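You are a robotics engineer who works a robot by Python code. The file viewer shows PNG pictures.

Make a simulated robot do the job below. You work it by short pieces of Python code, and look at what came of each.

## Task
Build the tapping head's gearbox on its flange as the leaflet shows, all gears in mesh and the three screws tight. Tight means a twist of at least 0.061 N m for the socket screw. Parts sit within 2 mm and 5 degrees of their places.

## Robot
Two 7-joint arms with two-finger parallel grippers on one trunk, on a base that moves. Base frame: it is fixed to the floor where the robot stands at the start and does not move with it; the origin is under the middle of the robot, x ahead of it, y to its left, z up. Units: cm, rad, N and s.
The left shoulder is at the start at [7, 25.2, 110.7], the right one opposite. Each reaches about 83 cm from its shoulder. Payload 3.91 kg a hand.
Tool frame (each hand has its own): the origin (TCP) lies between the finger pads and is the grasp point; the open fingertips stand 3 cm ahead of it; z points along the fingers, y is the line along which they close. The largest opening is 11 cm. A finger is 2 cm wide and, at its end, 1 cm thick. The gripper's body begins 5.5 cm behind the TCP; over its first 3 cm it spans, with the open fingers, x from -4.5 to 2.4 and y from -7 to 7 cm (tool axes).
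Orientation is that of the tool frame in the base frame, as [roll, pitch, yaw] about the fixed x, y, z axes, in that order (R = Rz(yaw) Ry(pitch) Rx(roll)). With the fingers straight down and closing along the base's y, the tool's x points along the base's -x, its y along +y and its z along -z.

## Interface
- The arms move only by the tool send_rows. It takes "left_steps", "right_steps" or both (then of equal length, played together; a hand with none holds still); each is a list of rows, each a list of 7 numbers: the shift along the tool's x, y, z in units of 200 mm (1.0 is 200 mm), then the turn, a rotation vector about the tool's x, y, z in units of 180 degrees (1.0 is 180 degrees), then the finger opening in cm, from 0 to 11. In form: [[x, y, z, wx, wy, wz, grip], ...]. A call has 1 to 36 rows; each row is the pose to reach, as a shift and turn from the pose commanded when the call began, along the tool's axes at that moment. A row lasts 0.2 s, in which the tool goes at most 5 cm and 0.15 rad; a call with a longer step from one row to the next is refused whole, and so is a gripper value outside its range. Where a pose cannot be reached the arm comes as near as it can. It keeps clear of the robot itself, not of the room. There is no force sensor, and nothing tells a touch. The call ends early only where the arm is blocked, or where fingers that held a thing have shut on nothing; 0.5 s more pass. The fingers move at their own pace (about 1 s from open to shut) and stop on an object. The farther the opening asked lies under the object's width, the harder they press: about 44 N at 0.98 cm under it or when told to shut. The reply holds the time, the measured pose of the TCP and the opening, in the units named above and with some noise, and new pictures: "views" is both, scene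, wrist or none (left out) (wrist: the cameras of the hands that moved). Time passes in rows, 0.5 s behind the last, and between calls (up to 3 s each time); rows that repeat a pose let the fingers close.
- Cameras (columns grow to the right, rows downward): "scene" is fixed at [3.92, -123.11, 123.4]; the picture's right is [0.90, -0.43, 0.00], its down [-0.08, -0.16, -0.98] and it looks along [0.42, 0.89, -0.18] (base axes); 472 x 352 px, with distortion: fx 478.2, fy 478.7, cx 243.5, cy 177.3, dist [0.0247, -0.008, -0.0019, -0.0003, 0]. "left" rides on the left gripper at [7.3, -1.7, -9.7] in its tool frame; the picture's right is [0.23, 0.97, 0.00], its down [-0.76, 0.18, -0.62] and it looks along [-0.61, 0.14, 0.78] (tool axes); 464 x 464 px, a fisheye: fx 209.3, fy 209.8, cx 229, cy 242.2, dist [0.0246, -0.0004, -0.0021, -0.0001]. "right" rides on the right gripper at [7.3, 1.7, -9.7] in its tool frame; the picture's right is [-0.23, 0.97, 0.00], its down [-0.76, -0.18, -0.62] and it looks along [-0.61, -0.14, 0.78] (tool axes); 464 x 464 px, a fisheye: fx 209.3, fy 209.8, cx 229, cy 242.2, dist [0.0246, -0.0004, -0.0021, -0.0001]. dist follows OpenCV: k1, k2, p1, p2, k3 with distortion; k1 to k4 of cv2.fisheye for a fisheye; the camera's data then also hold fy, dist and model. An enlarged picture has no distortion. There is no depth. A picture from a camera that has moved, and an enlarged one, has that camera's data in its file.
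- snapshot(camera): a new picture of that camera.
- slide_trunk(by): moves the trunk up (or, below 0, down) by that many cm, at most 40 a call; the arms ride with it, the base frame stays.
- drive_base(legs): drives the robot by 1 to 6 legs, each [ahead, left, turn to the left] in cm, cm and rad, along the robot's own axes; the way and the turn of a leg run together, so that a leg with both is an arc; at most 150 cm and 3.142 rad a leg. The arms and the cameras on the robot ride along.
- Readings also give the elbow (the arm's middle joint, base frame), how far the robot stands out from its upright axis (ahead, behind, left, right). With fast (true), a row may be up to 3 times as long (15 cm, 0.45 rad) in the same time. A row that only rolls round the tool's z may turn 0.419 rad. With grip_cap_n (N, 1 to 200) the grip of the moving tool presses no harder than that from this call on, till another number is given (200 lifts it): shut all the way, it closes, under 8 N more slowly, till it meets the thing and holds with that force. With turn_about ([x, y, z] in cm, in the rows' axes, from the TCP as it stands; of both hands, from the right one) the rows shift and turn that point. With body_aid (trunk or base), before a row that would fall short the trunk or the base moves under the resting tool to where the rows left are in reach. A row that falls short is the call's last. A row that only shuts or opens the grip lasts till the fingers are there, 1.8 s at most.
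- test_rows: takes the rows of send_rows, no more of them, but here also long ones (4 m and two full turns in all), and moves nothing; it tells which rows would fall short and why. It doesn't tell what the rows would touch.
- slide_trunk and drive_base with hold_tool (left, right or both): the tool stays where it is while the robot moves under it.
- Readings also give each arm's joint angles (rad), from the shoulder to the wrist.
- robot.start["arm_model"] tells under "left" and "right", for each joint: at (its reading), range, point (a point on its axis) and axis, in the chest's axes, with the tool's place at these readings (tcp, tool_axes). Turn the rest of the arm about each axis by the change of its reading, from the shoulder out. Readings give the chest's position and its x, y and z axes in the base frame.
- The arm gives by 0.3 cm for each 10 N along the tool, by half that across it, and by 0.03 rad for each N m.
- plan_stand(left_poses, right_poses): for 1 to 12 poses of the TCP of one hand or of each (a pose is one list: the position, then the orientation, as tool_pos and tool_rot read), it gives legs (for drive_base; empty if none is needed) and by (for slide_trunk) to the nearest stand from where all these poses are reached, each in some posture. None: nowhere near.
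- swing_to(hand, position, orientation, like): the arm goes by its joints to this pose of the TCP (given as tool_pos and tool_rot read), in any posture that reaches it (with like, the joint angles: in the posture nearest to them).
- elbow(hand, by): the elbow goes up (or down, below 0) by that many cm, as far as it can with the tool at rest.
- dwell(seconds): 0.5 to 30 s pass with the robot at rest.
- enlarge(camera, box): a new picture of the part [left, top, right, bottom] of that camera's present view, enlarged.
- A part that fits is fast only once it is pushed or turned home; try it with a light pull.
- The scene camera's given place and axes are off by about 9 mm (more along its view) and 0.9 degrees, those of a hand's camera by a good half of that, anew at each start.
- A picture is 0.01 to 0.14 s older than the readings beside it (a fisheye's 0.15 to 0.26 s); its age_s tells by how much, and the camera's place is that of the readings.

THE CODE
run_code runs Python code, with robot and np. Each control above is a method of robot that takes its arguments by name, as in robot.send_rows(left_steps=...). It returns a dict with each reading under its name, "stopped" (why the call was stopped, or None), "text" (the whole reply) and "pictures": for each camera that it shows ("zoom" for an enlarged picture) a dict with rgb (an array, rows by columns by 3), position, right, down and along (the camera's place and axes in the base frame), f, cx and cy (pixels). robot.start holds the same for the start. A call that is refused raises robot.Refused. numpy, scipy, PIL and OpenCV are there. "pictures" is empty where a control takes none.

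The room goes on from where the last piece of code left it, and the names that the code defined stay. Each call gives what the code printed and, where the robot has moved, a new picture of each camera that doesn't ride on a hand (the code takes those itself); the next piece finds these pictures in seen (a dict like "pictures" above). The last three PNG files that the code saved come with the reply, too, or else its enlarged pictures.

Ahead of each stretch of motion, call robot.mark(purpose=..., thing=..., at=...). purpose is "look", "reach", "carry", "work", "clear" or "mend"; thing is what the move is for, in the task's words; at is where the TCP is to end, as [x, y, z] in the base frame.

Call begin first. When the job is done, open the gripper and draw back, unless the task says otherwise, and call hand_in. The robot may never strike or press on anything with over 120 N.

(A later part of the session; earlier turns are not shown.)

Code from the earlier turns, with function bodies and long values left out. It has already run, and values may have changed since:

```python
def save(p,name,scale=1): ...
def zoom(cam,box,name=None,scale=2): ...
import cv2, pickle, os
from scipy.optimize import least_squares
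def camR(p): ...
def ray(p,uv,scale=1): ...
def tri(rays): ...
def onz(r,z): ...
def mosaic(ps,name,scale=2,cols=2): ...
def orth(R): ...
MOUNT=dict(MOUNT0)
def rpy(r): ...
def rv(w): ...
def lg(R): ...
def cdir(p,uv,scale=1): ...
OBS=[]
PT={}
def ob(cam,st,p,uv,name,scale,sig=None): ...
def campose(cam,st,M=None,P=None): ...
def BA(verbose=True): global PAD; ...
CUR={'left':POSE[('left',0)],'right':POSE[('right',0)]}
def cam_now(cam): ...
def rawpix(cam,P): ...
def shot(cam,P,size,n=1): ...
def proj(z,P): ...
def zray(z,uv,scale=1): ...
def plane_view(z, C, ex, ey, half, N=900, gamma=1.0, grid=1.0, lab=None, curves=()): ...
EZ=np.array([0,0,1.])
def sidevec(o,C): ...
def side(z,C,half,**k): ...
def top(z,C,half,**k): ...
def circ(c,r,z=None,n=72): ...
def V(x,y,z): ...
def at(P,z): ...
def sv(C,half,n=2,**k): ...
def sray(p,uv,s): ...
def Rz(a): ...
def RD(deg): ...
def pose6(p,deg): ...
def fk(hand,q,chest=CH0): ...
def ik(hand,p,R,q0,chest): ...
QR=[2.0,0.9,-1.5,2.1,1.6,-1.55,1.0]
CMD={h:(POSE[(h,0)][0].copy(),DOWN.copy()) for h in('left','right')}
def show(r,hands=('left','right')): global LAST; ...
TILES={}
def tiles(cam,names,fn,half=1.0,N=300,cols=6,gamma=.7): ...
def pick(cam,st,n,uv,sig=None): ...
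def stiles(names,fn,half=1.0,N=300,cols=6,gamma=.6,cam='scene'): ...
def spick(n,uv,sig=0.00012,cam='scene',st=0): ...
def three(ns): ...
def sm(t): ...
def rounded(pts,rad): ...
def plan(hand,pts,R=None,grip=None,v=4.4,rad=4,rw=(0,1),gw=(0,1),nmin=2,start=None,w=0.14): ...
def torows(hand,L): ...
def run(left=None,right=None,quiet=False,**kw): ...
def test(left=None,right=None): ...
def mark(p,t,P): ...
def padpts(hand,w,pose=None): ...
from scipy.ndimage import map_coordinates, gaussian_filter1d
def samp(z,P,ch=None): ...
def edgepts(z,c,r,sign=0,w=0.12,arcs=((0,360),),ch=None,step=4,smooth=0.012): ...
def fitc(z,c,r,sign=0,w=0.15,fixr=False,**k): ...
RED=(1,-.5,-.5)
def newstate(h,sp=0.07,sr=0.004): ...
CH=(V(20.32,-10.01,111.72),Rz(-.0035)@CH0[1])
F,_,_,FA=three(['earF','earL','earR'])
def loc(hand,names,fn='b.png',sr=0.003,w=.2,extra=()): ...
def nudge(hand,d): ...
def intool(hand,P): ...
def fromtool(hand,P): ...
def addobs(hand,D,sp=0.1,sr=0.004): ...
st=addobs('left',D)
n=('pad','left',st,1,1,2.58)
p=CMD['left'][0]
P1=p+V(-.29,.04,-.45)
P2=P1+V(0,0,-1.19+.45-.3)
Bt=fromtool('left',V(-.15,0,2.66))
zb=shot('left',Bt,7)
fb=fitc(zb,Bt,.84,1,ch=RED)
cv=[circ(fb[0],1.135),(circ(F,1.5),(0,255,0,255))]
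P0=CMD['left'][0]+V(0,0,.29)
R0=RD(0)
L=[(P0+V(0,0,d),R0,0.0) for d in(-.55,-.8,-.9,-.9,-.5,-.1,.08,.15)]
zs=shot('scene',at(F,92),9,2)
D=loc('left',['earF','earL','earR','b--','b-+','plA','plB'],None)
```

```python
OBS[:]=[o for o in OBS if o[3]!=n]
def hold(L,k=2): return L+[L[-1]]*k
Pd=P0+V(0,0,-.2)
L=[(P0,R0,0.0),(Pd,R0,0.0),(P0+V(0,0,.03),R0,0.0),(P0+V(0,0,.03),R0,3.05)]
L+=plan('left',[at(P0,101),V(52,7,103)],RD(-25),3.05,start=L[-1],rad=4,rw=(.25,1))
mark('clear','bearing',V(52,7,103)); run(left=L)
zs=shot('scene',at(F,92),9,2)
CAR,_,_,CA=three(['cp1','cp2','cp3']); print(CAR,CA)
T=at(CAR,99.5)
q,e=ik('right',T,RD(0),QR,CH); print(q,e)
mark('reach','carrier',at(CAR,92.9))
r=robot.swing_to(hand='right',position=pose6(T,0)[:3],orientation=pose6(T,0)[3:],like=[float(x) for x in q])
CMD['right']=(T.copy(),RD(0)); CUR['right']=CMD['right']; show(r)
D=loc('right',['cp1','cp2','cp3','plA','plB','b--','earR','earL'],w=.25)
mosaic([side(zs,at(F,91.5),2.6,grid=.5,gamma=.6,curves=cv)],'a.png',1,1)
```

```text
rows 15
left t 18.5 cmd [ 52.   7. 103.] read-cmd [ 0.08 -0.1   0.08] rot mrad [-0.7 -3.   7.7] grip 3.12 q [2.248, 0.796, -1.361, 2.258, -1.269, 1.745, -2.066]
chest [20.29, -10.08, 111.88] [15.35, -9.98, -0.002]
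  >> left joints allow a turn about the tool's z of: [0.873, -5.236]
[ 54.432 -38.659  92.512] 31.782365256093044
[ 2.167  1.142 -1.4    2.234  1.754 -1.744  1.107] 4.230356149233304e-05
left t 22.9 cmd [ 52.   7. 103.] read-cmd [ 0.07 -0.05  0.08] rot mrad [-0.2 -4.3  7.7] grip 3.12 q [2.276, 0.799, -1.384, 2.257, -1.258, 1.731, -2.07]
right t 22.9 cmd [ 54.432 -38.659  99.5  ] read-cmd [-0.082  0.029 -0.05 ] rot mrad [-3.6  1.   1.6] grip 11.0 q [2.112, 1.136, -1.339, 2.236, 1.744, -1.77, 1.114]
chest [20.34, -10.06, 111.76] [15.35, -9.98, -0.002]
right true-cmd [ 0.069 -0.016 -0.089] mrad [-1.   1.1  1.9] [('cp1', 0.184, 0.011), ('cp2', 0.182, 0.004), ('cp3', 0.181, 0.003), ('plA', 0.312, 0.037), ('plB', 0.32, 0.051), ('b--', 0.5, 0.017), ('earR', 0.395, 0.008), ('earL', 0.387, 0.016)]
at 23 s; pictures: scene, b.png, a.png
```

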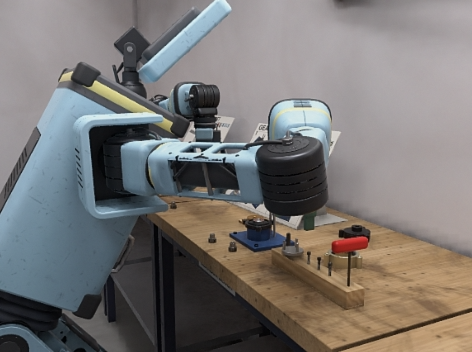

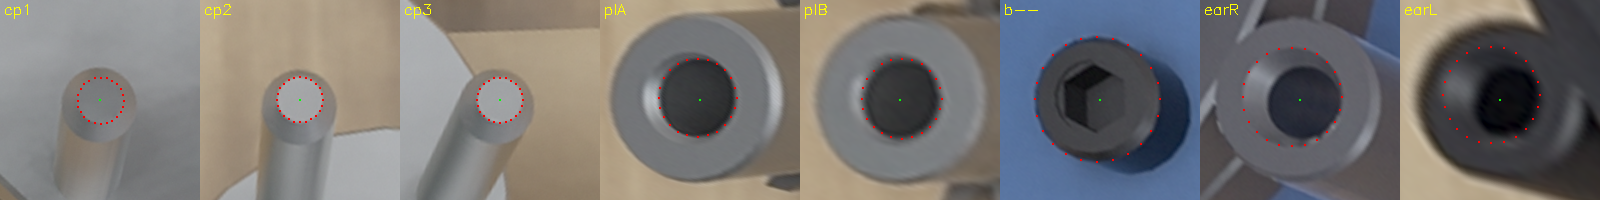

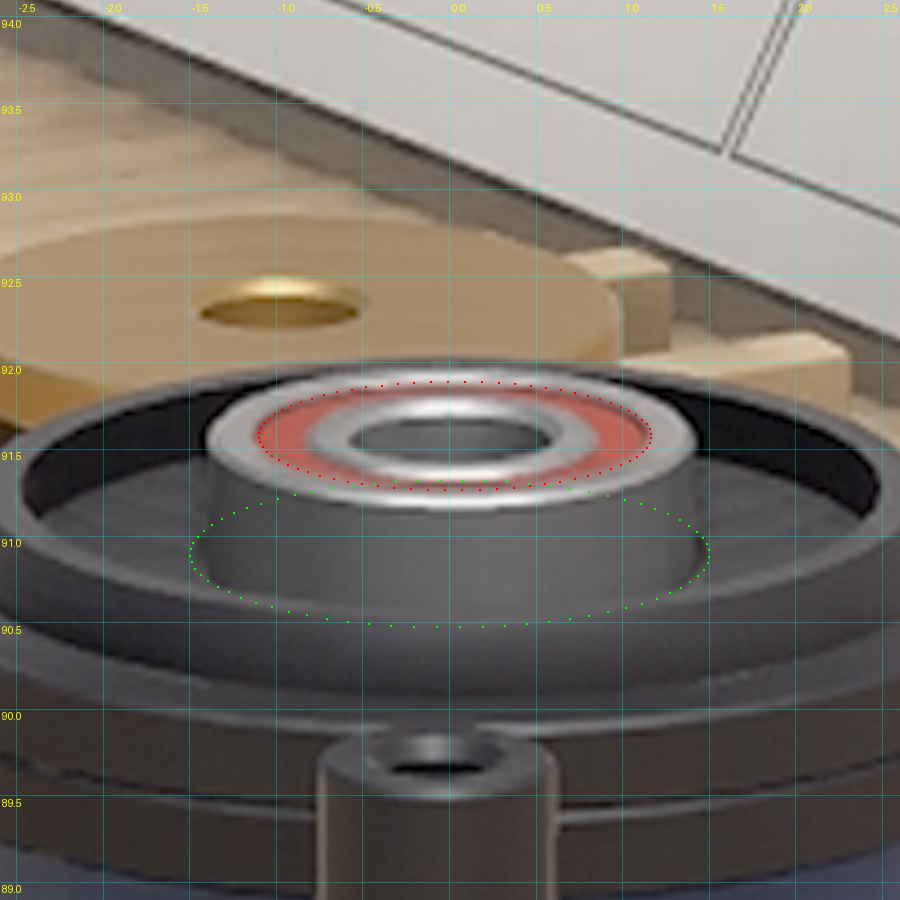

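```python
def off(h): return CUR[h][0]-CMD[h][0]
G=at(CAR,92.8)-off('right')
L=plan('right',[G],grip=5.7,v=1.5,gw=(0,.55)); 
mark('reach','carrier',G); run(right=hold(L,1))
D=loc('right',['cp1','cp2','cp3','b--','earR','scr3'],w=.2)
print('carrier in tool',intool('right',CAR))
zs=shot('scene',at(CAR,91),9,1); zc=shot('right',at(CAR,90.5),8)
mosaic([side(zs,at(CAR,90.5),3,grid=.5,gamma=.6,curves=[padpts('right',LAST['right_grip_width'])]),top(zc,at(CAR,90.5),3.5,curves=[circ(at(CAR,90.5),2.3)])],'a.png',.8)
```

```text
rows 8
right t 24.8 cmd [ 54.362 -38.643  92.889] read-cmd [-0.122 -0.077 -0.129] rot mrad [-3.6  3.   1.6] grip 5.67 q [1.965, 1.162, -1.403, 2.274, 1.576, -1.651, 1.103]
chest [20.33, -10.06, 111.76] [15.35, -9.98, -0.002]
  >> right joints allow a turn about the tool's z of: [1.745, -4.014]
right true-cmd [-0.113 -0.093 -0.032] mrad [-0.4  0.2  0. ] [('cp1', 0.186, 0.061), ('cp2', 0.179, 0.009), ('cp3', 0.181, 0.005), ('b--', 0.435, 0.03), ('earR', 0.369, 0.017), ('scr3', 0.312, 0.021)]
carrier in tool [-0.182  0.076  0.344]
at 25 s; pictures: scene, b.png, a.png
```

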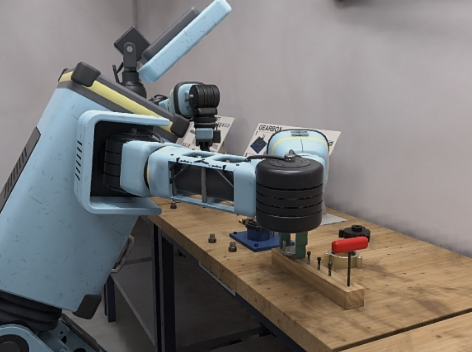

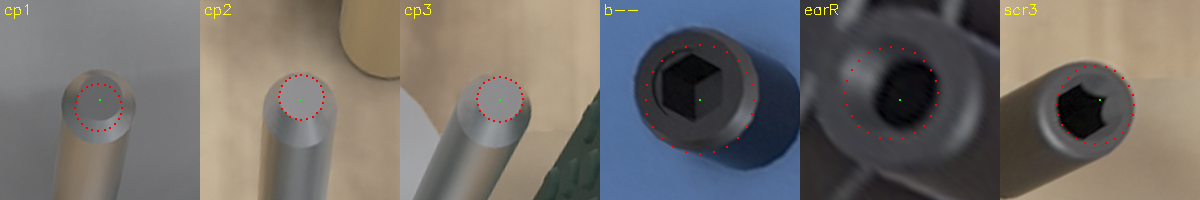

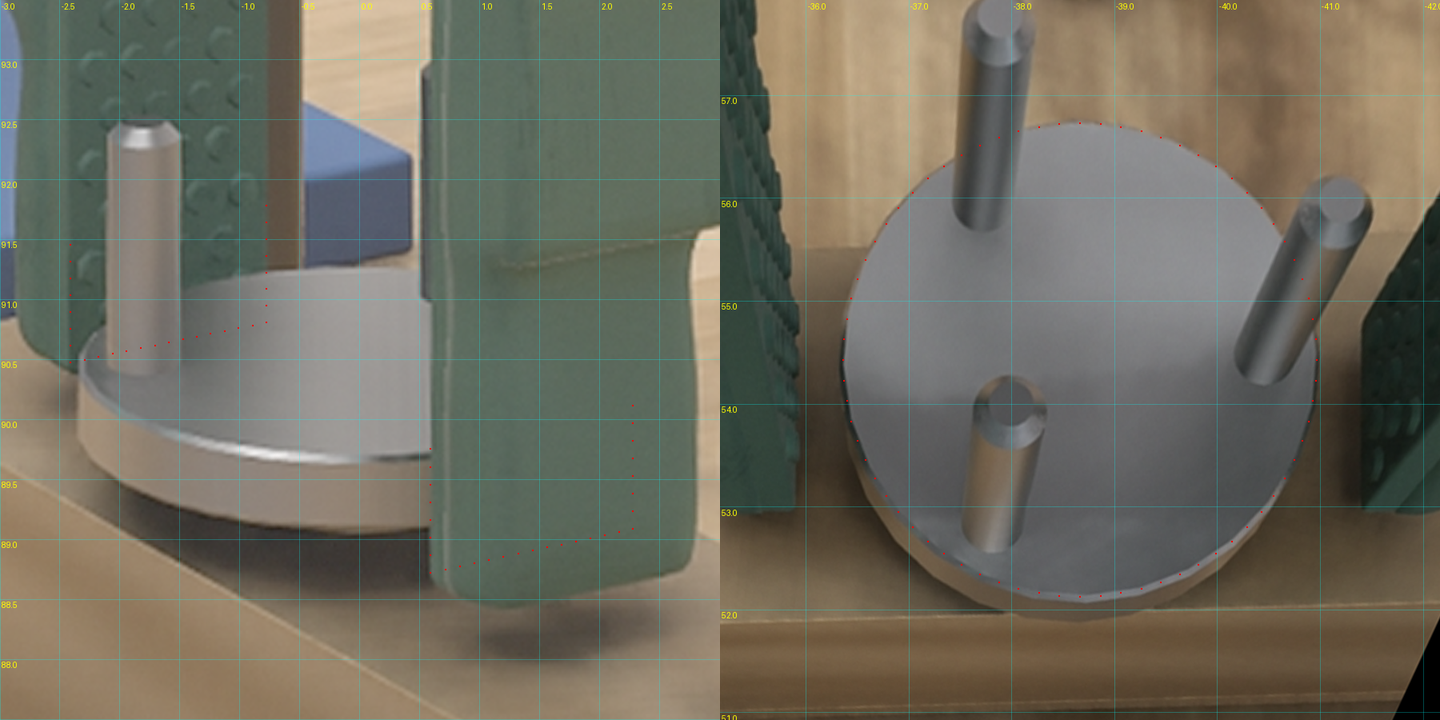

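```python
G=CMD['right'][0]+V(.12,.07,0); R0=RD(0)
mark('reach','carrier',G); run(right=[(G,R0,5.3),(G,R0,0.0)])
zc=shot('right',at(CAR,90.5),8); print(fitc(zc,at(CAR,90.5),2.27,0,w=.25))
if LAST['right_grip_width']>4:
    T=at(F,99.4)
    L=plan('right',[at(G,101),at(F,101),T],rad=[3.5,1.5],v=3.5); test(right=L)
    mark('carry','carrier',at(F,94.7)); run(right=hold(L,1))
    D=loc('right',['earF','earL','earR','b--','b-+','plA','plB'])
    DL=loc('left',['earF','earL','earR','b++','b-+','plA','plB','washer','plC'],'c.png')
    zs=shot('scene',at(F,95),12,1); zl=shot('left',at(F,95),9)
    mosaic([side(zs,at(F,95),4,grid=.5,gamma=.6,curves=[padpts('right',LAST['right_grip_width'])]),side(zl,at(F,95),4,grid=.5,gamma=.6)],'a.png',1)
```

```text
rows 2
right t 25.9 cmd [ 54.482 -38.573  92.889] read-cmd [-0.132 -0.077  0.151] rot mrad [-0.6 -1.   1.6] grip 4.56 q [1.965, 1.161, -1.4, 2.269, 1.578, -1.649, 1.1]
chest [20.33, -10.06, 111.76] [15.35, -9.98, -0.002]
  >> right joints allow a turn about the tool's z of: [1.745, -4.014]
(array([ 54.51 , -38.577,  90.5  ]), 2.321, 0.0071, 79)
right 13 every row is in reach
rows 14
right t 28.8 cmd [ 56.774 -18.075  99.4  ] read-cmd [-0.014 -0.055  0.04 ] rot mrad [ 0.6 -1.   1.6] grip 4.56 q [2.154, 0.489, -1.41, 2.012, 1.716, -1.717, 1.534]
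chest [20.34, -10.07, 111.76] [15.35, -9.98, -0.002]
  >> right joints allow a turn about the tool's z of: [1.396, -4.538]
right true-cmd [-0.022 -0.142  0.224] mrad [0.1 0.7 2.2] [('earF', 0.432, 0.035), ('earL', 0.396, 0.003), ('earR', 0.364, 0.039), ('b--', 0.456, 0.03), ('b-+', 0.459, 0.005), ('plA', 0.365, 0.006), ('plB', 0.364, 0.002)]
left true-cmd [0.087 0.005 0.028] mrad [0.1 0.8 1.8] [('earF', 0.363, 0.041), ('earL', 0.378, 0.014), ('earR', 0.364, 0.016), ('b++', 0.394, 0.045), ('b-+', 0.484, 0.011), ('plA', 0.414, 0.041), ('plB', 0.419, 0.028), ('washer', 0.593, 0.027), ('plC', 0.319, 0.012)]
at 29 s; pictures: scene, b.png, c.png, a.png
```

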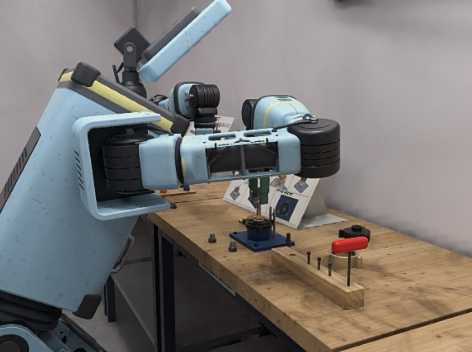

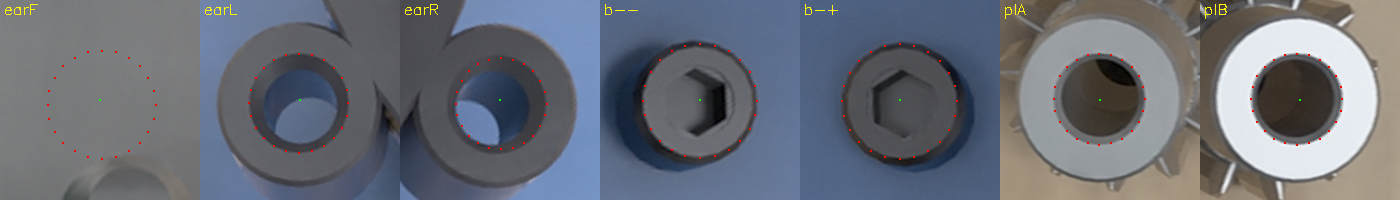

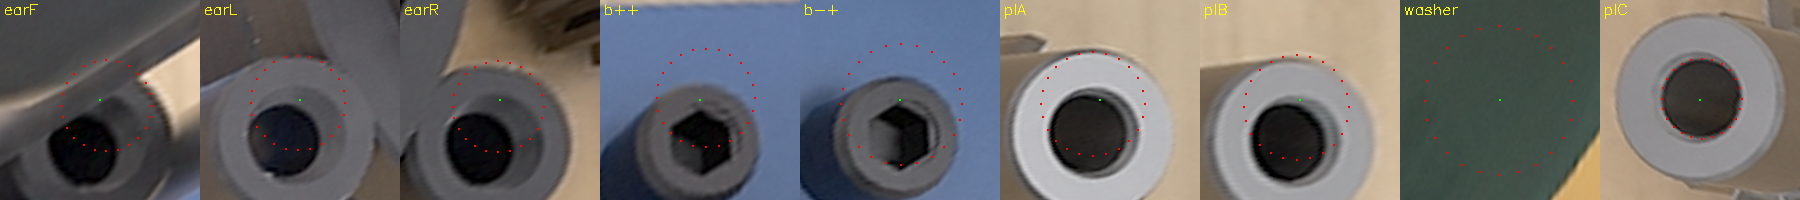

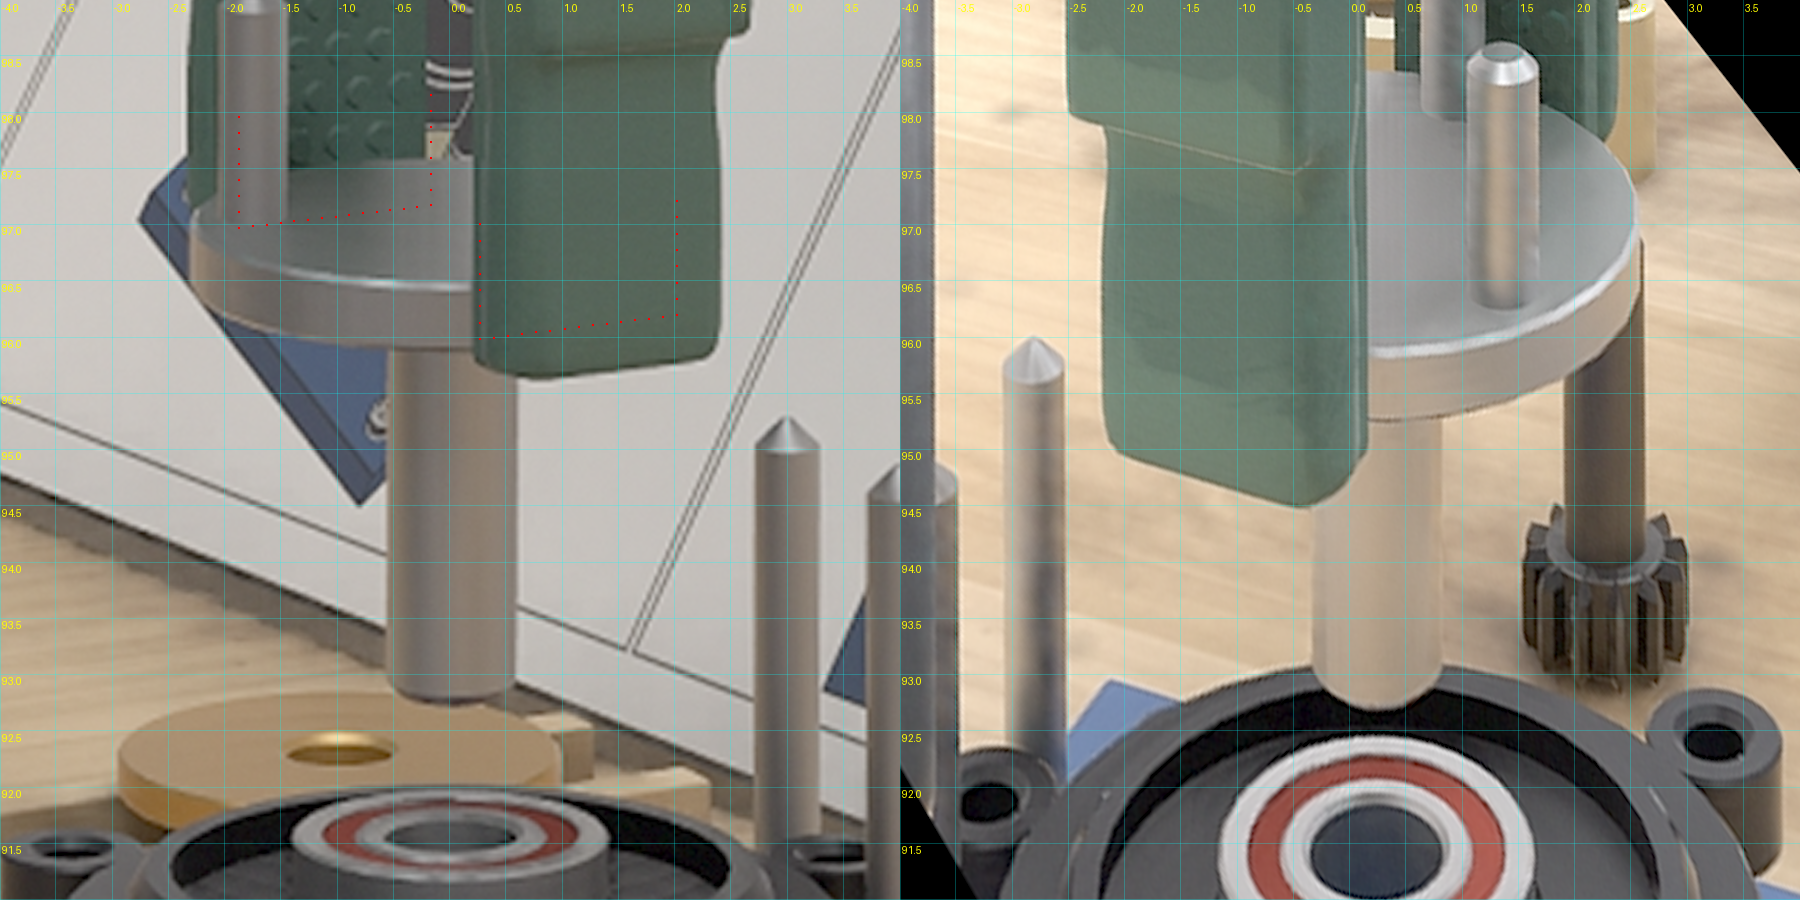

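```python
from scipy.signal import fftconvolve
RINGS={'ea':(.395,.62),'ri':(.395,.62),'cv':(.395,.62),'pl':(.367,.64),'b-':(.44,),'b+':(.44,),'wa':(.6,),'cp':(.18,),'su':(.36,),'sc':(.36,),'be':(.84,1.135)}
def hough(z,P,rs,w=.4,res=100):
    half=max(rs)+w+.1; N=int(2*half*res)//2*2+1; half=N/2/res
    im=top(z,P,half,N=N,grid=0,gamma=.6).astype('float32').mean(2)
    im=cv2.GaussianBlur(im,(0,0),1.0); gx=cv2.Sobel(im,cv2.CV_32F,1,0)/8; gy=cv2.Sobel(im,cv2.CV_32F,0,1)/8
    g=gx+1j*gy; m=np.abs(g); G=g*g/(m*m+1.5**2)
    K=int(max(rs)*res)+4; y,x=np.mgrid[-K:K+1,-K:K+1]; rr=np.hypot(x,y)+1e-6
    ker=sum(np.exp(-(rr-r*res)**2/2)/r for r in rs)*((x-1j*y)/rr)**2
    S=fftconvolve(G,ker,mode='same').real/np.abs(ker).sum(); c=N//2; k=int(w*res)
    sub=S[c-k:c+k+1,c-k:c+k+1]; i,j=np.unravel_index(sub.argmax(),sub.shape); i+=c-k; j+=c-k
    di=.5*(S[i-1,j]-S[i+1,j])/(S[i-1,j]-2*S[i,j]+S[i+1,j]); dj=.5*(S[i,j-1]-S[i,j+1])/(S[i,j-1]-2*S[i,j]+S[i,j+1])
    return P+V(-(i+di-c)/res,-(j+dj-c)/res,0),float(S[i,j])
def loc(hand,names,fn='b.png',sr=0.003,w=.4):
    Rr=rpy(LAST[hand+'_tool_rot']); R0=rv(.5*lg(Rr@CMD[hand][1].T))@CMD[hand][1]; p0=CMD[hand][0]; mp,mR=MOUNT[hand]
    D=[];ims=[]
    for n in names:
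        rs=RINGS.get(n,RINGS.get(n[:2])); P=PT[n]; z=shot(hand,P,2*(max(rs)+w+.4))
        c,sc=hough(z,P,rs,w); d=z['R'].T@(c-z['o'])
        if sc>.25: D.append((n,P,d/np.linalg.norm(d),np.hypot(0.012/np.linalg.norm(d),0.0004)*(1 if len(rs)>1 else 2),round(sc,2),0))
        im=top(z,c,.8,N=200,grid=0,gamma=.7,curves=[circ(c,r,n=24) for r in rs]).copy(); cv2.putText(im,'%s %.2f'%(n,sc),(3,14),0,.5,(255,255,0),1); ims.append(im)
    def f(x):
        R=rv(x[3:])@R0; o=p0+x[:3]+R@mp; r=[]
        for n,P,d,sig,_,_ in D:
            e=(R@mR).T@(P-o); r.append((e/np.linalg.norm(e)-d)/sig)
        return np.concatenate(r+[x[:3]/1.0,x[3:]/sr])
    s=least_squares(f,np.zeros(6),loss='cauchy',f_scale=1.5) if False else least_squares(f,least_squares(f,np.zeros(6),loss='soft_l1').x,loss='cauchy',f_scale=1.5)
    CUR[hand]=(p0+s.x[:3],rv(s.x[3:])@R0)
    print(hand,'true-cmd',s.x[:3],'mrad',np.round(lg(CUR[hand][1]@CMD[hand][1].T)*1000,1),' '.join('%s:%.3f'%(d[0],np.linalg.norm(s.fun[3*i:3*i+3])*d[3]*np.linalg.norm(d[1]-cam_now(hand)[0])) for i,d in enumerate(D)))
    if fn: mosaic(ims,fn,1,len(ims))
    return D
def width(z,C,r,w=.2,dz=.1):
    # centre and radius of an upright cylinder's outline, sideways as the camera sees it
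    ex=sidevec(z['o'],C); out=[]
    for s in(-1,1):
        t=s*r+np.arange(-w,w,.003); P=np.asarray(C)+t[None,:,None]*ex+np.linspace(-dz,dz,9)[:,None,None]*EZ
        G=sum(gaussian_filter1d(samp(z,P,ch).mean(0),5,order=1)**2 for ch in np.eye(3)); out.append(t[G.argmax()])
    return round((out[0]+out[1])/2,3),round((out[1]-out[0])/2,3)
PT['bearF']=at(F,91.58)
D=loc('right',['earL','earR','b--','b-+','plA','plB'])
DL=loc('left',['earL','earR','b++','b-+','plA','plB','plC','bearF'],'c.png')
zs=shot('scene',at(F,94),9,1); zl=shot('left',at(F,94),7)
for zz in(93.2,94,95,95.5): print(zz,width(zs,at(F,zz),.59),width(zl,at(F,zz),.59))
print('bearing',width(zs,at(F,91.5),1.4,dz=.05),width(zl,at(F,91.5),1.4,dz=.05))
```

```text
right true-cmd [-0.027 -0.146  0.24 ] mrad [0.6 0.  2.6] earL:0.006 earR:0.008 b--:0.011 b-+:0.018 plA:0.005 plB:0.006
left true-cmd [0.124 0.013 0.051] mrad [-0.3 -3.6  8.5] earL:0.010 earR:0.007 b++:0.016 b-+:0.041 plA:0.009 plB:0.009 plC:0.002 bearF:0.035
93.2 (np.float64(0.007), np.float64(0.578)) (np.float64(0.013), np.float64(0.53))
94 (np.float64(0.021), np.float64(0.582)) (np.float64(-0.003), np.float64(0.576))
95 (np.float64(0.016), np.float64(0.587)) (np.float64(-0.036), np.float64(0.6))
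95.5 (np.float64(0.016), np.float64(0.59)) (np.float64(-0.033), np.float64(0.612))
bearing (np.float64(0.003), np.float64(1.39)) (np.float64(-0.03), np.float64(1.402))
at 29 s; pictures: b.png, c.png
```

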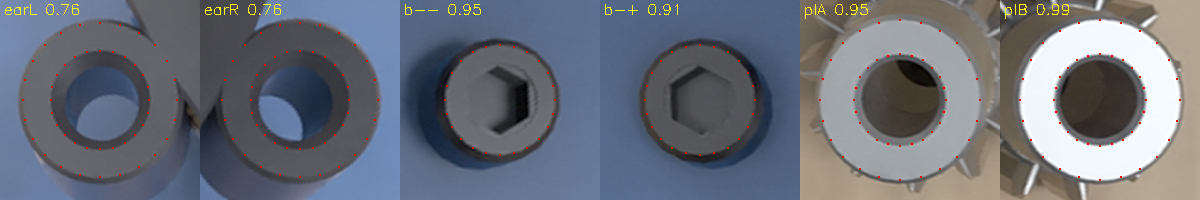

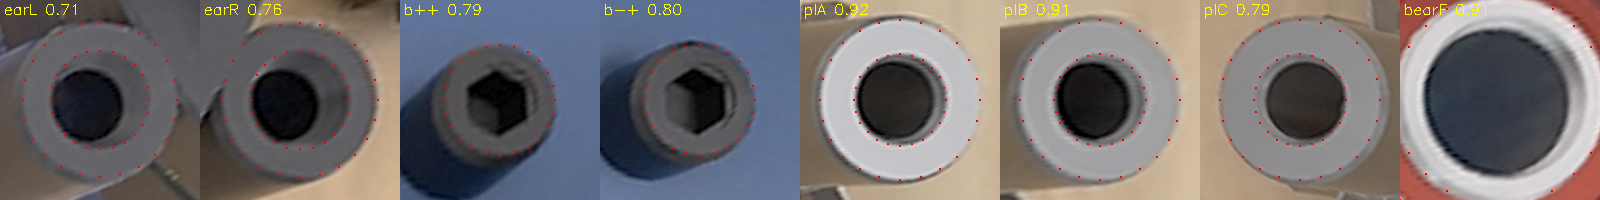

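```python
p=CMD['right'][0]+V(-.01,.01,0); R0=CMD['right'][1]
L=[(p-V(0,0,d),R0,0.0) for d in(.3,.7,1.05,1.35,1.7,2.2,2.9,3.6,4.2,4.55,4.75,4.85)]
mark('carry','carrier',L[-1][0]); run(right=hold(L,2))
D=loc('right',['earL','earR','earF','b--','b-+','plA','plB'])
zs=shot('scene',at(F,93),10,1); zl=shot('left',at(F,93),9)
mosaic([side(zs,at(F,92.5),3,grid=.5,gamma=.6,curves=[padpts('right',LAST['right_grip_width'])]),side(zl,at(F,92.5),4,grid=.5,gamma=.6)],'a.png',.8)
```

```text
rows 14
right t 31.7 cmd [ 56.764 -18.065  94.55 ] read-cmd [ 0.006 -0.035  0.1  ] rot mrad [0.6 1.  1.6] grip 4.56 q [2.068, 0.497, -1.468, 2.032, 1.607, -1.66, 1.531]
chest [20.3, -10.04, 111.77] [15.35, -9.98, -0.002]
  >> right joints allow a turn about the tool's z of: [1.396, -4.538]
right true-cmd [ 0.018 -0.051  0.036] mrad [1.4 3.9 2.8] earL:0.003 earR:0.009 earF:0.009 b--:0.010 b-+:0.021 plA:0.006 plB:0.001
at 32 s; pictures: scene, b.png, a.png
```

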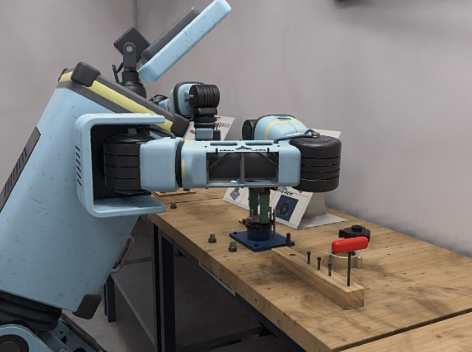

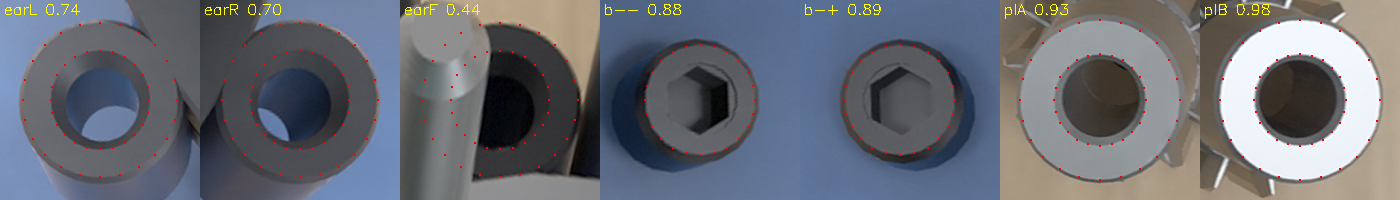

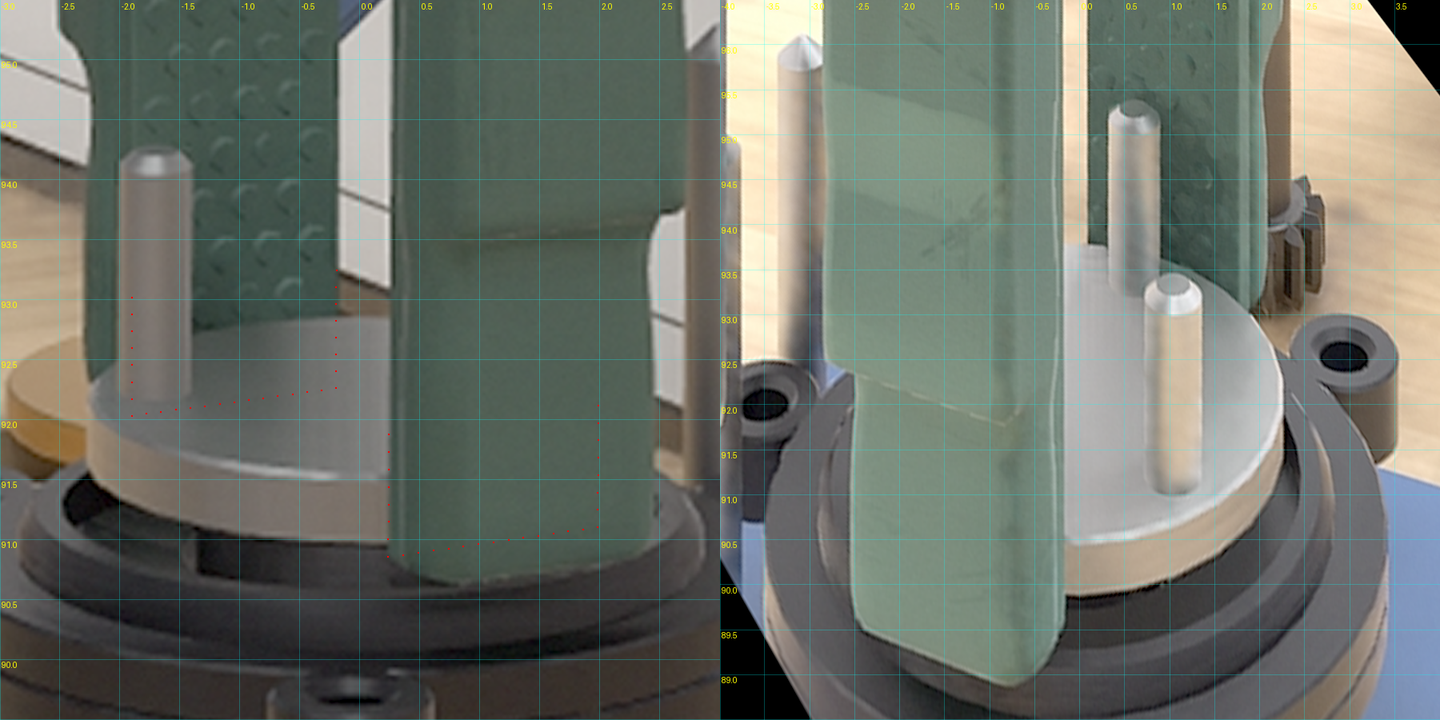

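```python
st=addobs('right',D)
p=CMD['right'][0].copy(); R0=CMD['right'][1]
RING,_,_,RA=three(['ringE1','ringE2','ringE3']); print(RING,RA)
mark('work','carrier',p); run(right=[(p-V(0,0,.3),R0,0.0),(p-V(0,0,.35),R0,0.0),(p-V(0,0,.03),R0,0.0)],quiet=True)
mark('clear','carrier',at(p,100))
run(right=[(CMD['right'][0],R0,5.4)],quiet=True)
L=plan('right',[at(p,101),at(RING,99),at(RING,92.6)],RD(RA),8.2,rad=4,rw=(.15,.85),gw=(.15,.7)); test(right=L)
mark('reach','ring gear',at(RING,90.2)); run(right=hold(L,2))
D=loc('right',['ringE1','ringE2','ringE3','scr1','scr2','scr3'])
zs=shot('scene',at(F,93),10,1); zl=shot('left',at(F,93),9)
mosaic([side(zs,at(F,92.5),3,grid=.5,gamma=.6),top(zl,at(F,94.2),3,grid=.5,gamma=.9)],'a.png',.8)
```

```text
[ 66.763 -40.079  88.507] 50.739787436497394
right 14 every row is in reach
rows 16
right t 36.4 cmd [ 66.763 -40.079  92.6  ] read-cmd [ 0.037 -0.101  0.08 ] rot mrad [ 1.8  0.6 -4. ] grip 8.19 q [1.981, 0.948, -1.408, 1.778, 1.532, -1.662, -0.061]
chest [20.36, -10.06, 111.64] [15.35, -9.98, -0.002]
  >> right joints allow a turn about the tool's z of: [2.967, -2.793]
Traceback (most recent call last):
  File "code33", line 10, in <module>
    D=loc('right',['ringE1','ringE2','ringE3','scr1','scr2','scr3'])
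  File "code31", line 19, in loc
    rs=RINGS.get(n,RINGS.get(n[:2])); P=PT[n]; z=shot(hand,P,2*(max(rs)+w+.4))
                                                 ~~~~^^^^^^^^^^^^^^^^^^^^^^^^^
  File "code9", line 20, in shot
    z=dict(zoom(cam,box))
           ~~~~^^^^^^^^^
  File "code2", line 3, in zoom
    r=robot.enlarge(camera=cam,box=[float(b) for b in box]); z=r['pictures']['zoom']
Refused: -18.0 is not a number from 0 to 464
at 36 s; pictures: scene, 357_zoom.png, 358_zoom.png, 359_zoom.png
```

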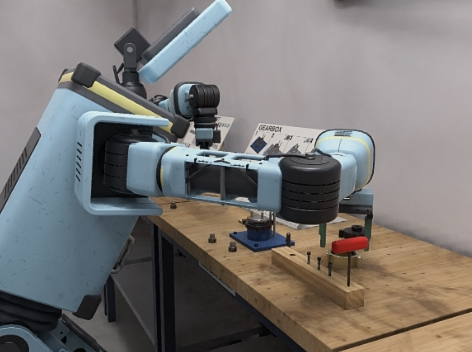

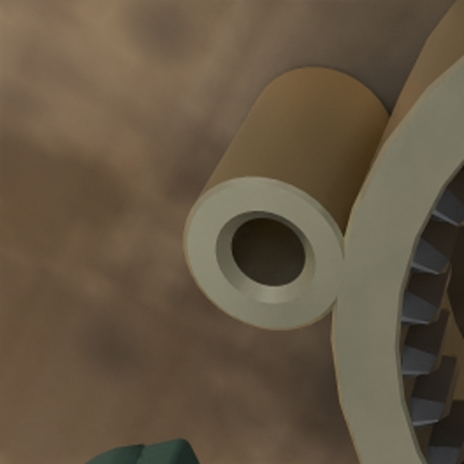

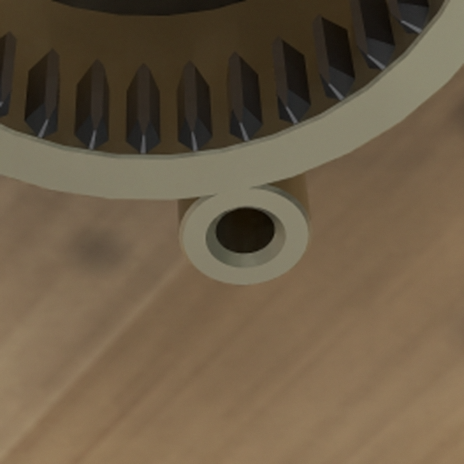

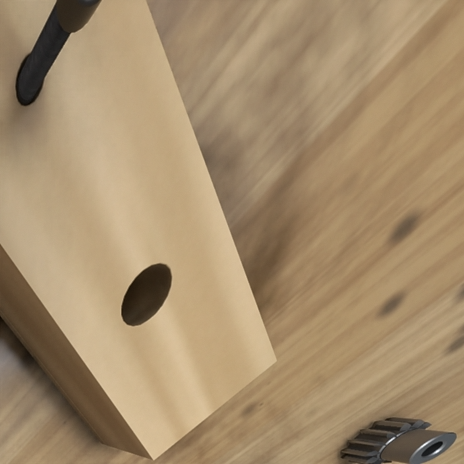

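```python
D=loc('right',['ringE1','ringE2','ringE3','sun'])
zs=shot('scene',at(F,93),10,1); zl=shot('left',at(F,93),9)
zr=shot('right',RING,11); zringR=zr
def polar(z,c,r0,r1,a0=0,a1=360,na=1440,nr=40,ch=None):
    a=np.radians(np.linspace(a0,a1,na,endpoint=False)); r=np.linspace(r1,r0,nr)
    return samp(z,np.asarray(c)+r[:,None,None]*np.stack([np.cos(a),np.sin(a),0*a],-1)[None],ch)
def spokes(c,a0,n,r0,r1,k=4):
    return np.array([np.asarray(c)+r*V(np.cos(a),np.sin(a),0) for a in np.radians(a0+np.arange(n)*360/n) for r in np.linspace(r0,r1,k)])
mosaic([side(zs,at(F,92.5),3,grid=.5,gamma=.6),top(zr,RING-V(0,0,.1),3.2,grid=0,gamma=.6,curves=[spokes(RING-V(0,0,.1),RA,36,2.9,3.1)])],'a.png',1)
```

```text
right true-cmd [ 0.007 -0.193 -0.023] mrad [ 0.8  1.  -3.8] ringE1:0.005 ringE2:0.009 ringE3:0.010 sun:0.013
at 36 s; pictures: b.png, a.png
```

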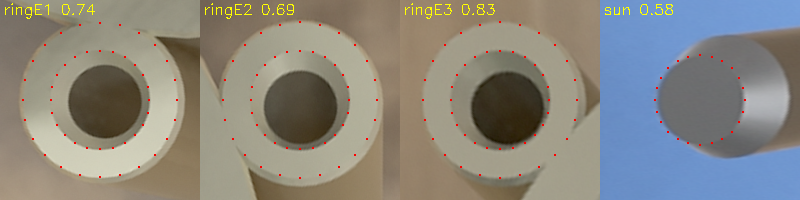

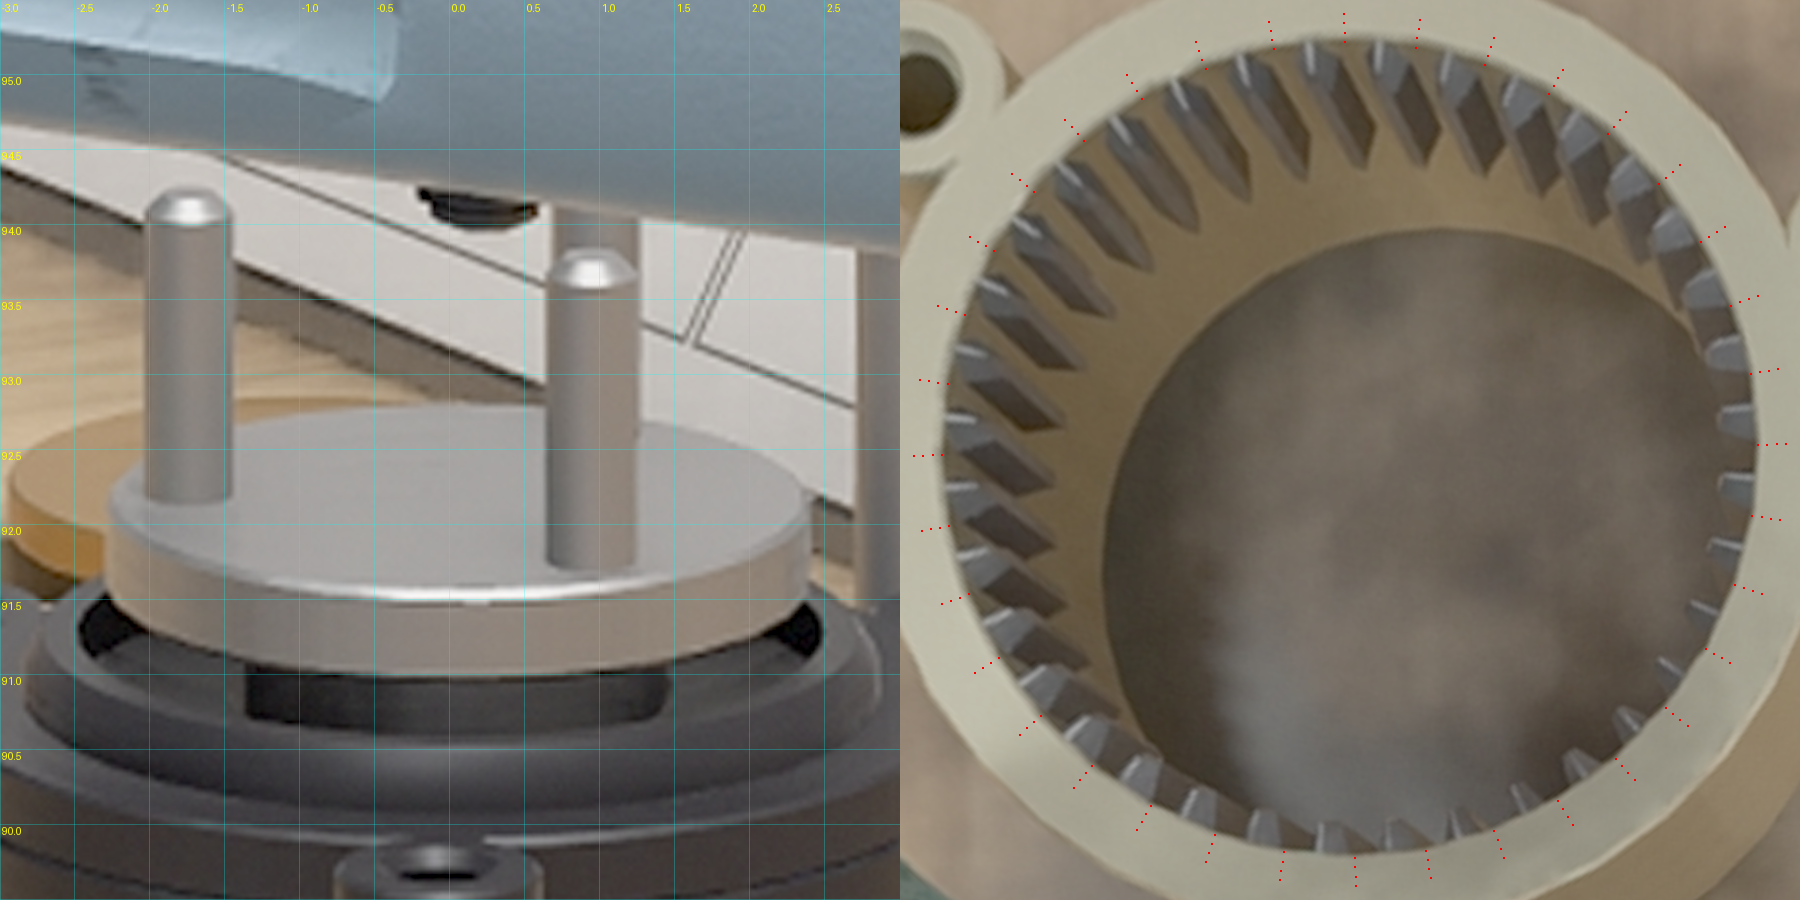

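```python
addobs('right',D[:3])
G=at(RING,90.2)-off('right'); R0=RD(RA+0.2)
L=plan('right',[G],R0,7.7,v=1.2); L+=[(G,R0,0.0)]
mark('reach','ring gear',G); run(right=L)
if LAST['right_grip_width']>6:
    T=at(F,99.3)+V(0,.03,0)
    L=plan('right',[at(G,101.5),at(F,101.5),T],RD(FA),rad=[5,2],v=3.5,rw=(.15,.85)); test(right=L)
    mark('carry','ring gear',at(F,95.2)); run(right=hold(L,2))
    D=loc('right',['earL','earR','b--','b-+','plA','plB'])
    def held3(hand,zt,names=None,r=4.0,a0=180,rs=(.395,.62),w=.4):
        # three like features on a held part: centre, turn and height from their spacing
        E=[];o=cam_now(hand)[0]
        for k in range(3):
            a=np.radians(a0+120*k); P=fromtool(hand,V(r*np.cos(a),r*np.sin(a),zt)); c,sc=hough(shot(hand,P,3),P,rs,w); E.append(c)
        c,rr,aa,am=three(E); print('held',c,rr,aa,am,'scaled',o+(c-o)*r/rr.mean()); return c,am
    c,am=held3('right',90.2-RING[2]); print(c-F,am-FA)
    zs=shot('scene',at(F,95),13,1); zl=shot('left',at(F,95),12)
    mosaic([side(zs,at(F,94.5),5,grid=1,gamma=.7,curves=[circ(at(F,95),3.4)]),side(zl,at(F,94.5),5,grid=1,gamma=.8,curves=[circ(at(F,95),3.4)])],'a.png',1)
```

```text
rows 3
right t 38.4 cmd [ 66.756 -39.886  90.223] read-cmd [-0.026  0.026 -0.093] rot mrad [2.9 3.6 2.5] grip 6.84 q [1.937, 0.939, -1.421, 1.778, 1.496, -1.62, -0.061]
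chest [20.36, -10.07, 111.64] [15.35, -9.98, -0.002]
  >> right joints allow a turn about the tool's z of: [2.967, -2.793]
right 15 every row is in reach
rows 17
right t 41.9 cmd [ 56.774 -18.045  99.3  ] read-cmd [ 0.006 -0.095  0.18 ] rot mrad [-2.6  0.9  3.8] grip 6.84 q [2.149, 0.485, -1.407, 2.009, 1.71, -1.724, 1.501]
chest [20.34, -10.07, 111.74] [15.35, -9.98, -0.002]
  >> right joints allow a turn about the tool's z of: [1.571, -4.363]
right true-cmd [-0.035 -0.099  0.069] mrad [-1.2  0.7  3.5] earL:0.005 earR:0.007 b--:0.007 b-+:0.015 plA:0.004 plB:0.005
held [ 56.53  -18.155  97.677] [4.017 4.016 4.02 ] [   1.764 -118.183  121.8  ] 1.793782895976376 scaled [ 56.501 -18.148  97.724]
[-0.244 -0.08   6.772] -0.08531637980725826
at 42 s; pictures: scene, b.png, a.png
```

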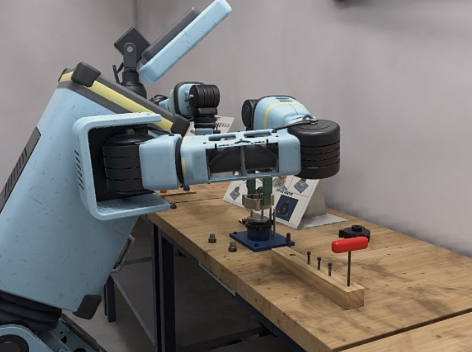

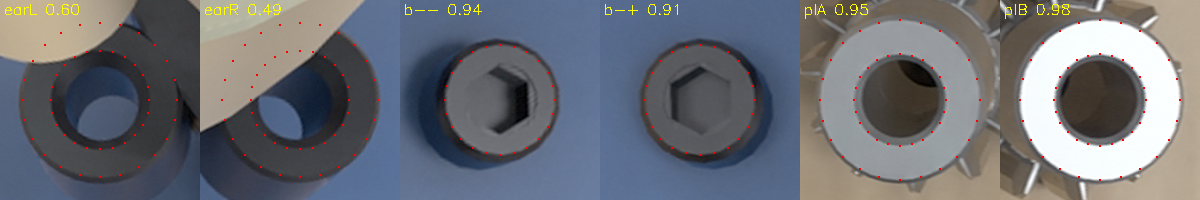

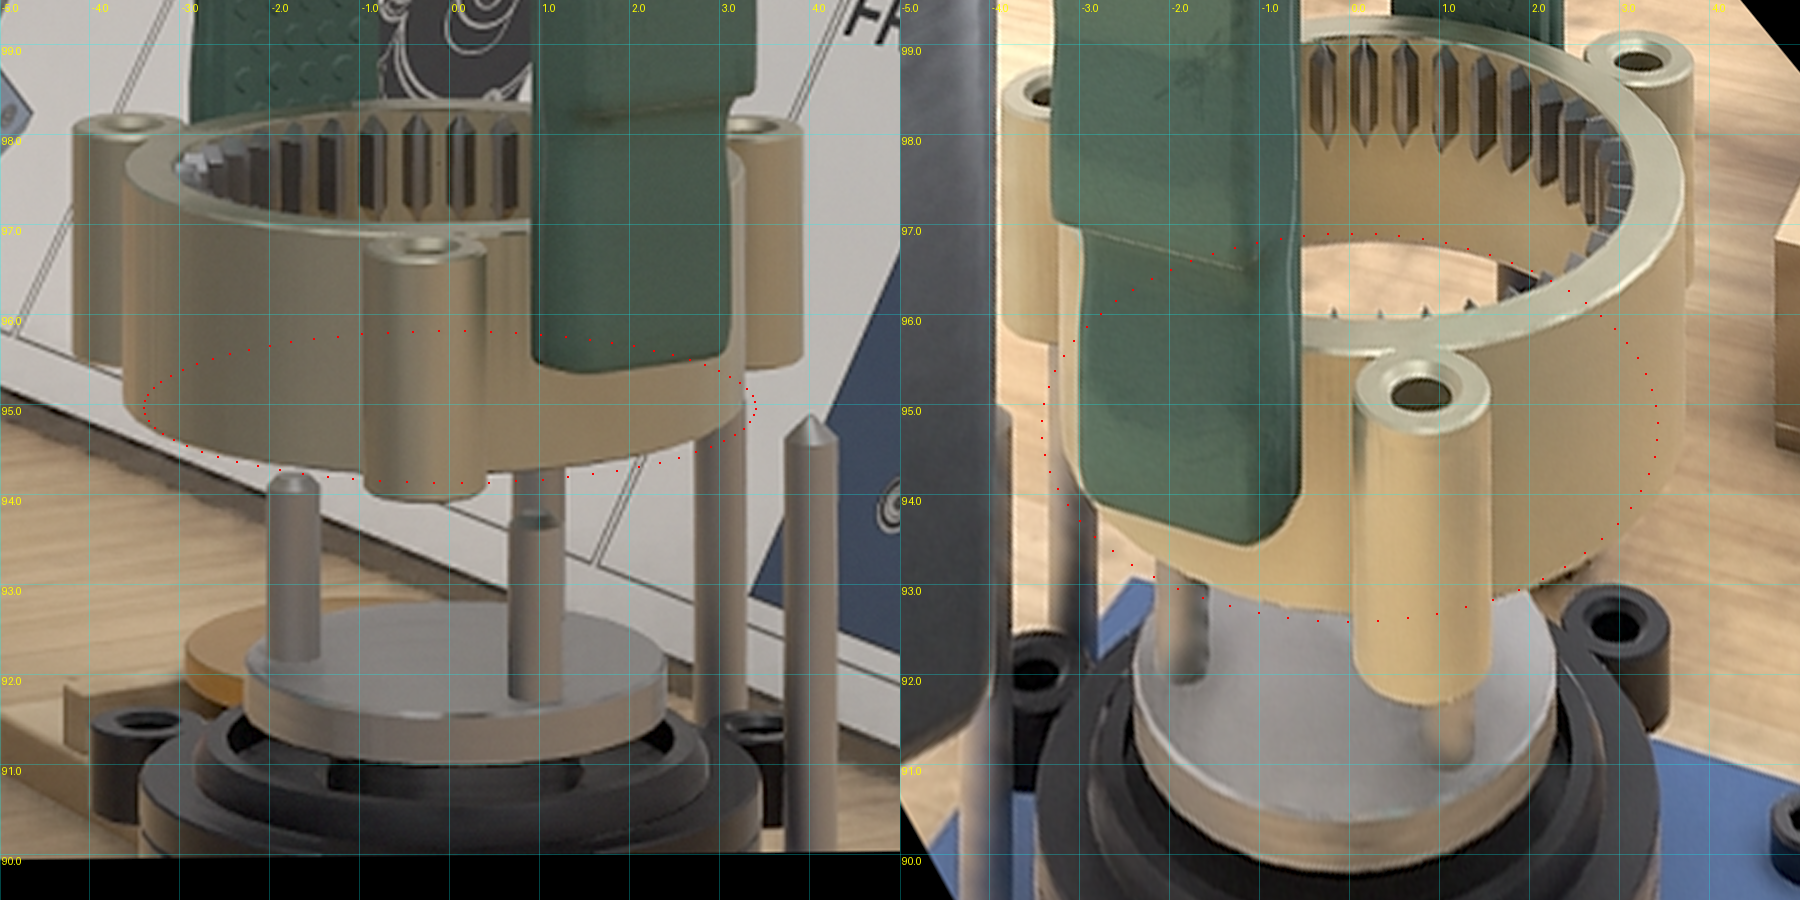

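```python
p=CMD['right'][0]+V(.245,.08,0); R0=RD(FA+.08)
L=[(p-V(0,0,d),R0,0.0) for d in(.1,.25,.5,.9,1.5,2.2,2.9,3.35,3.6,3.8,3.95,4.1,4.2,4.3)]
mark('carry','ring gear',L[-1][0]); run(right=hold(L,2))
D=loc('right',['b--','b-+','plA','plB'])
c,am=held3('right',90.2-RING[2]); print(c-F,am-FA)
zs=shot('scene',at(F,93),13,1); zr=shot('right',at(F,93.5),10)
mosaic([side(zs,at(F,92.5),5,grid=1,gamma=.6),top(zr,at(F,93.5),5,grid=0,gamma=.8)],'a.png',1)
```

```text
rows 16
right t 45.2 cmd [ 57.019 -17.965  95.   ] read-cmd [ 0.021 -0.065  0.24 ] rot mrad [-4.7  1.8  2.4] grip 6.84 q [2.075, 0.485, -1.457, 2.016, 1.616, -1.677, 1.496]
chest [20.3, -10.11, 111.74] [15.35, -9.98, -0.002]
  >> right joints allow a turn about the tool's z of: [1.396, -4.363]
right true-cmd [-0.    -0.02   0.193] mrad [-1.8  1.   1.6] b--:0.023 b-+:0.016 plA:0.004 plB:0.005
held [ 56.812 -17.998  93.5  ] [4.019 4.017 4.022] [   1.741 -118.194  121.797] 1.781569827366482 scaled [ 56.78  -17.99   93.551]
[0.038 0.077 2.596] -0.09752944841715228
at 45 s; pictures: scene, b.png, a.png
```

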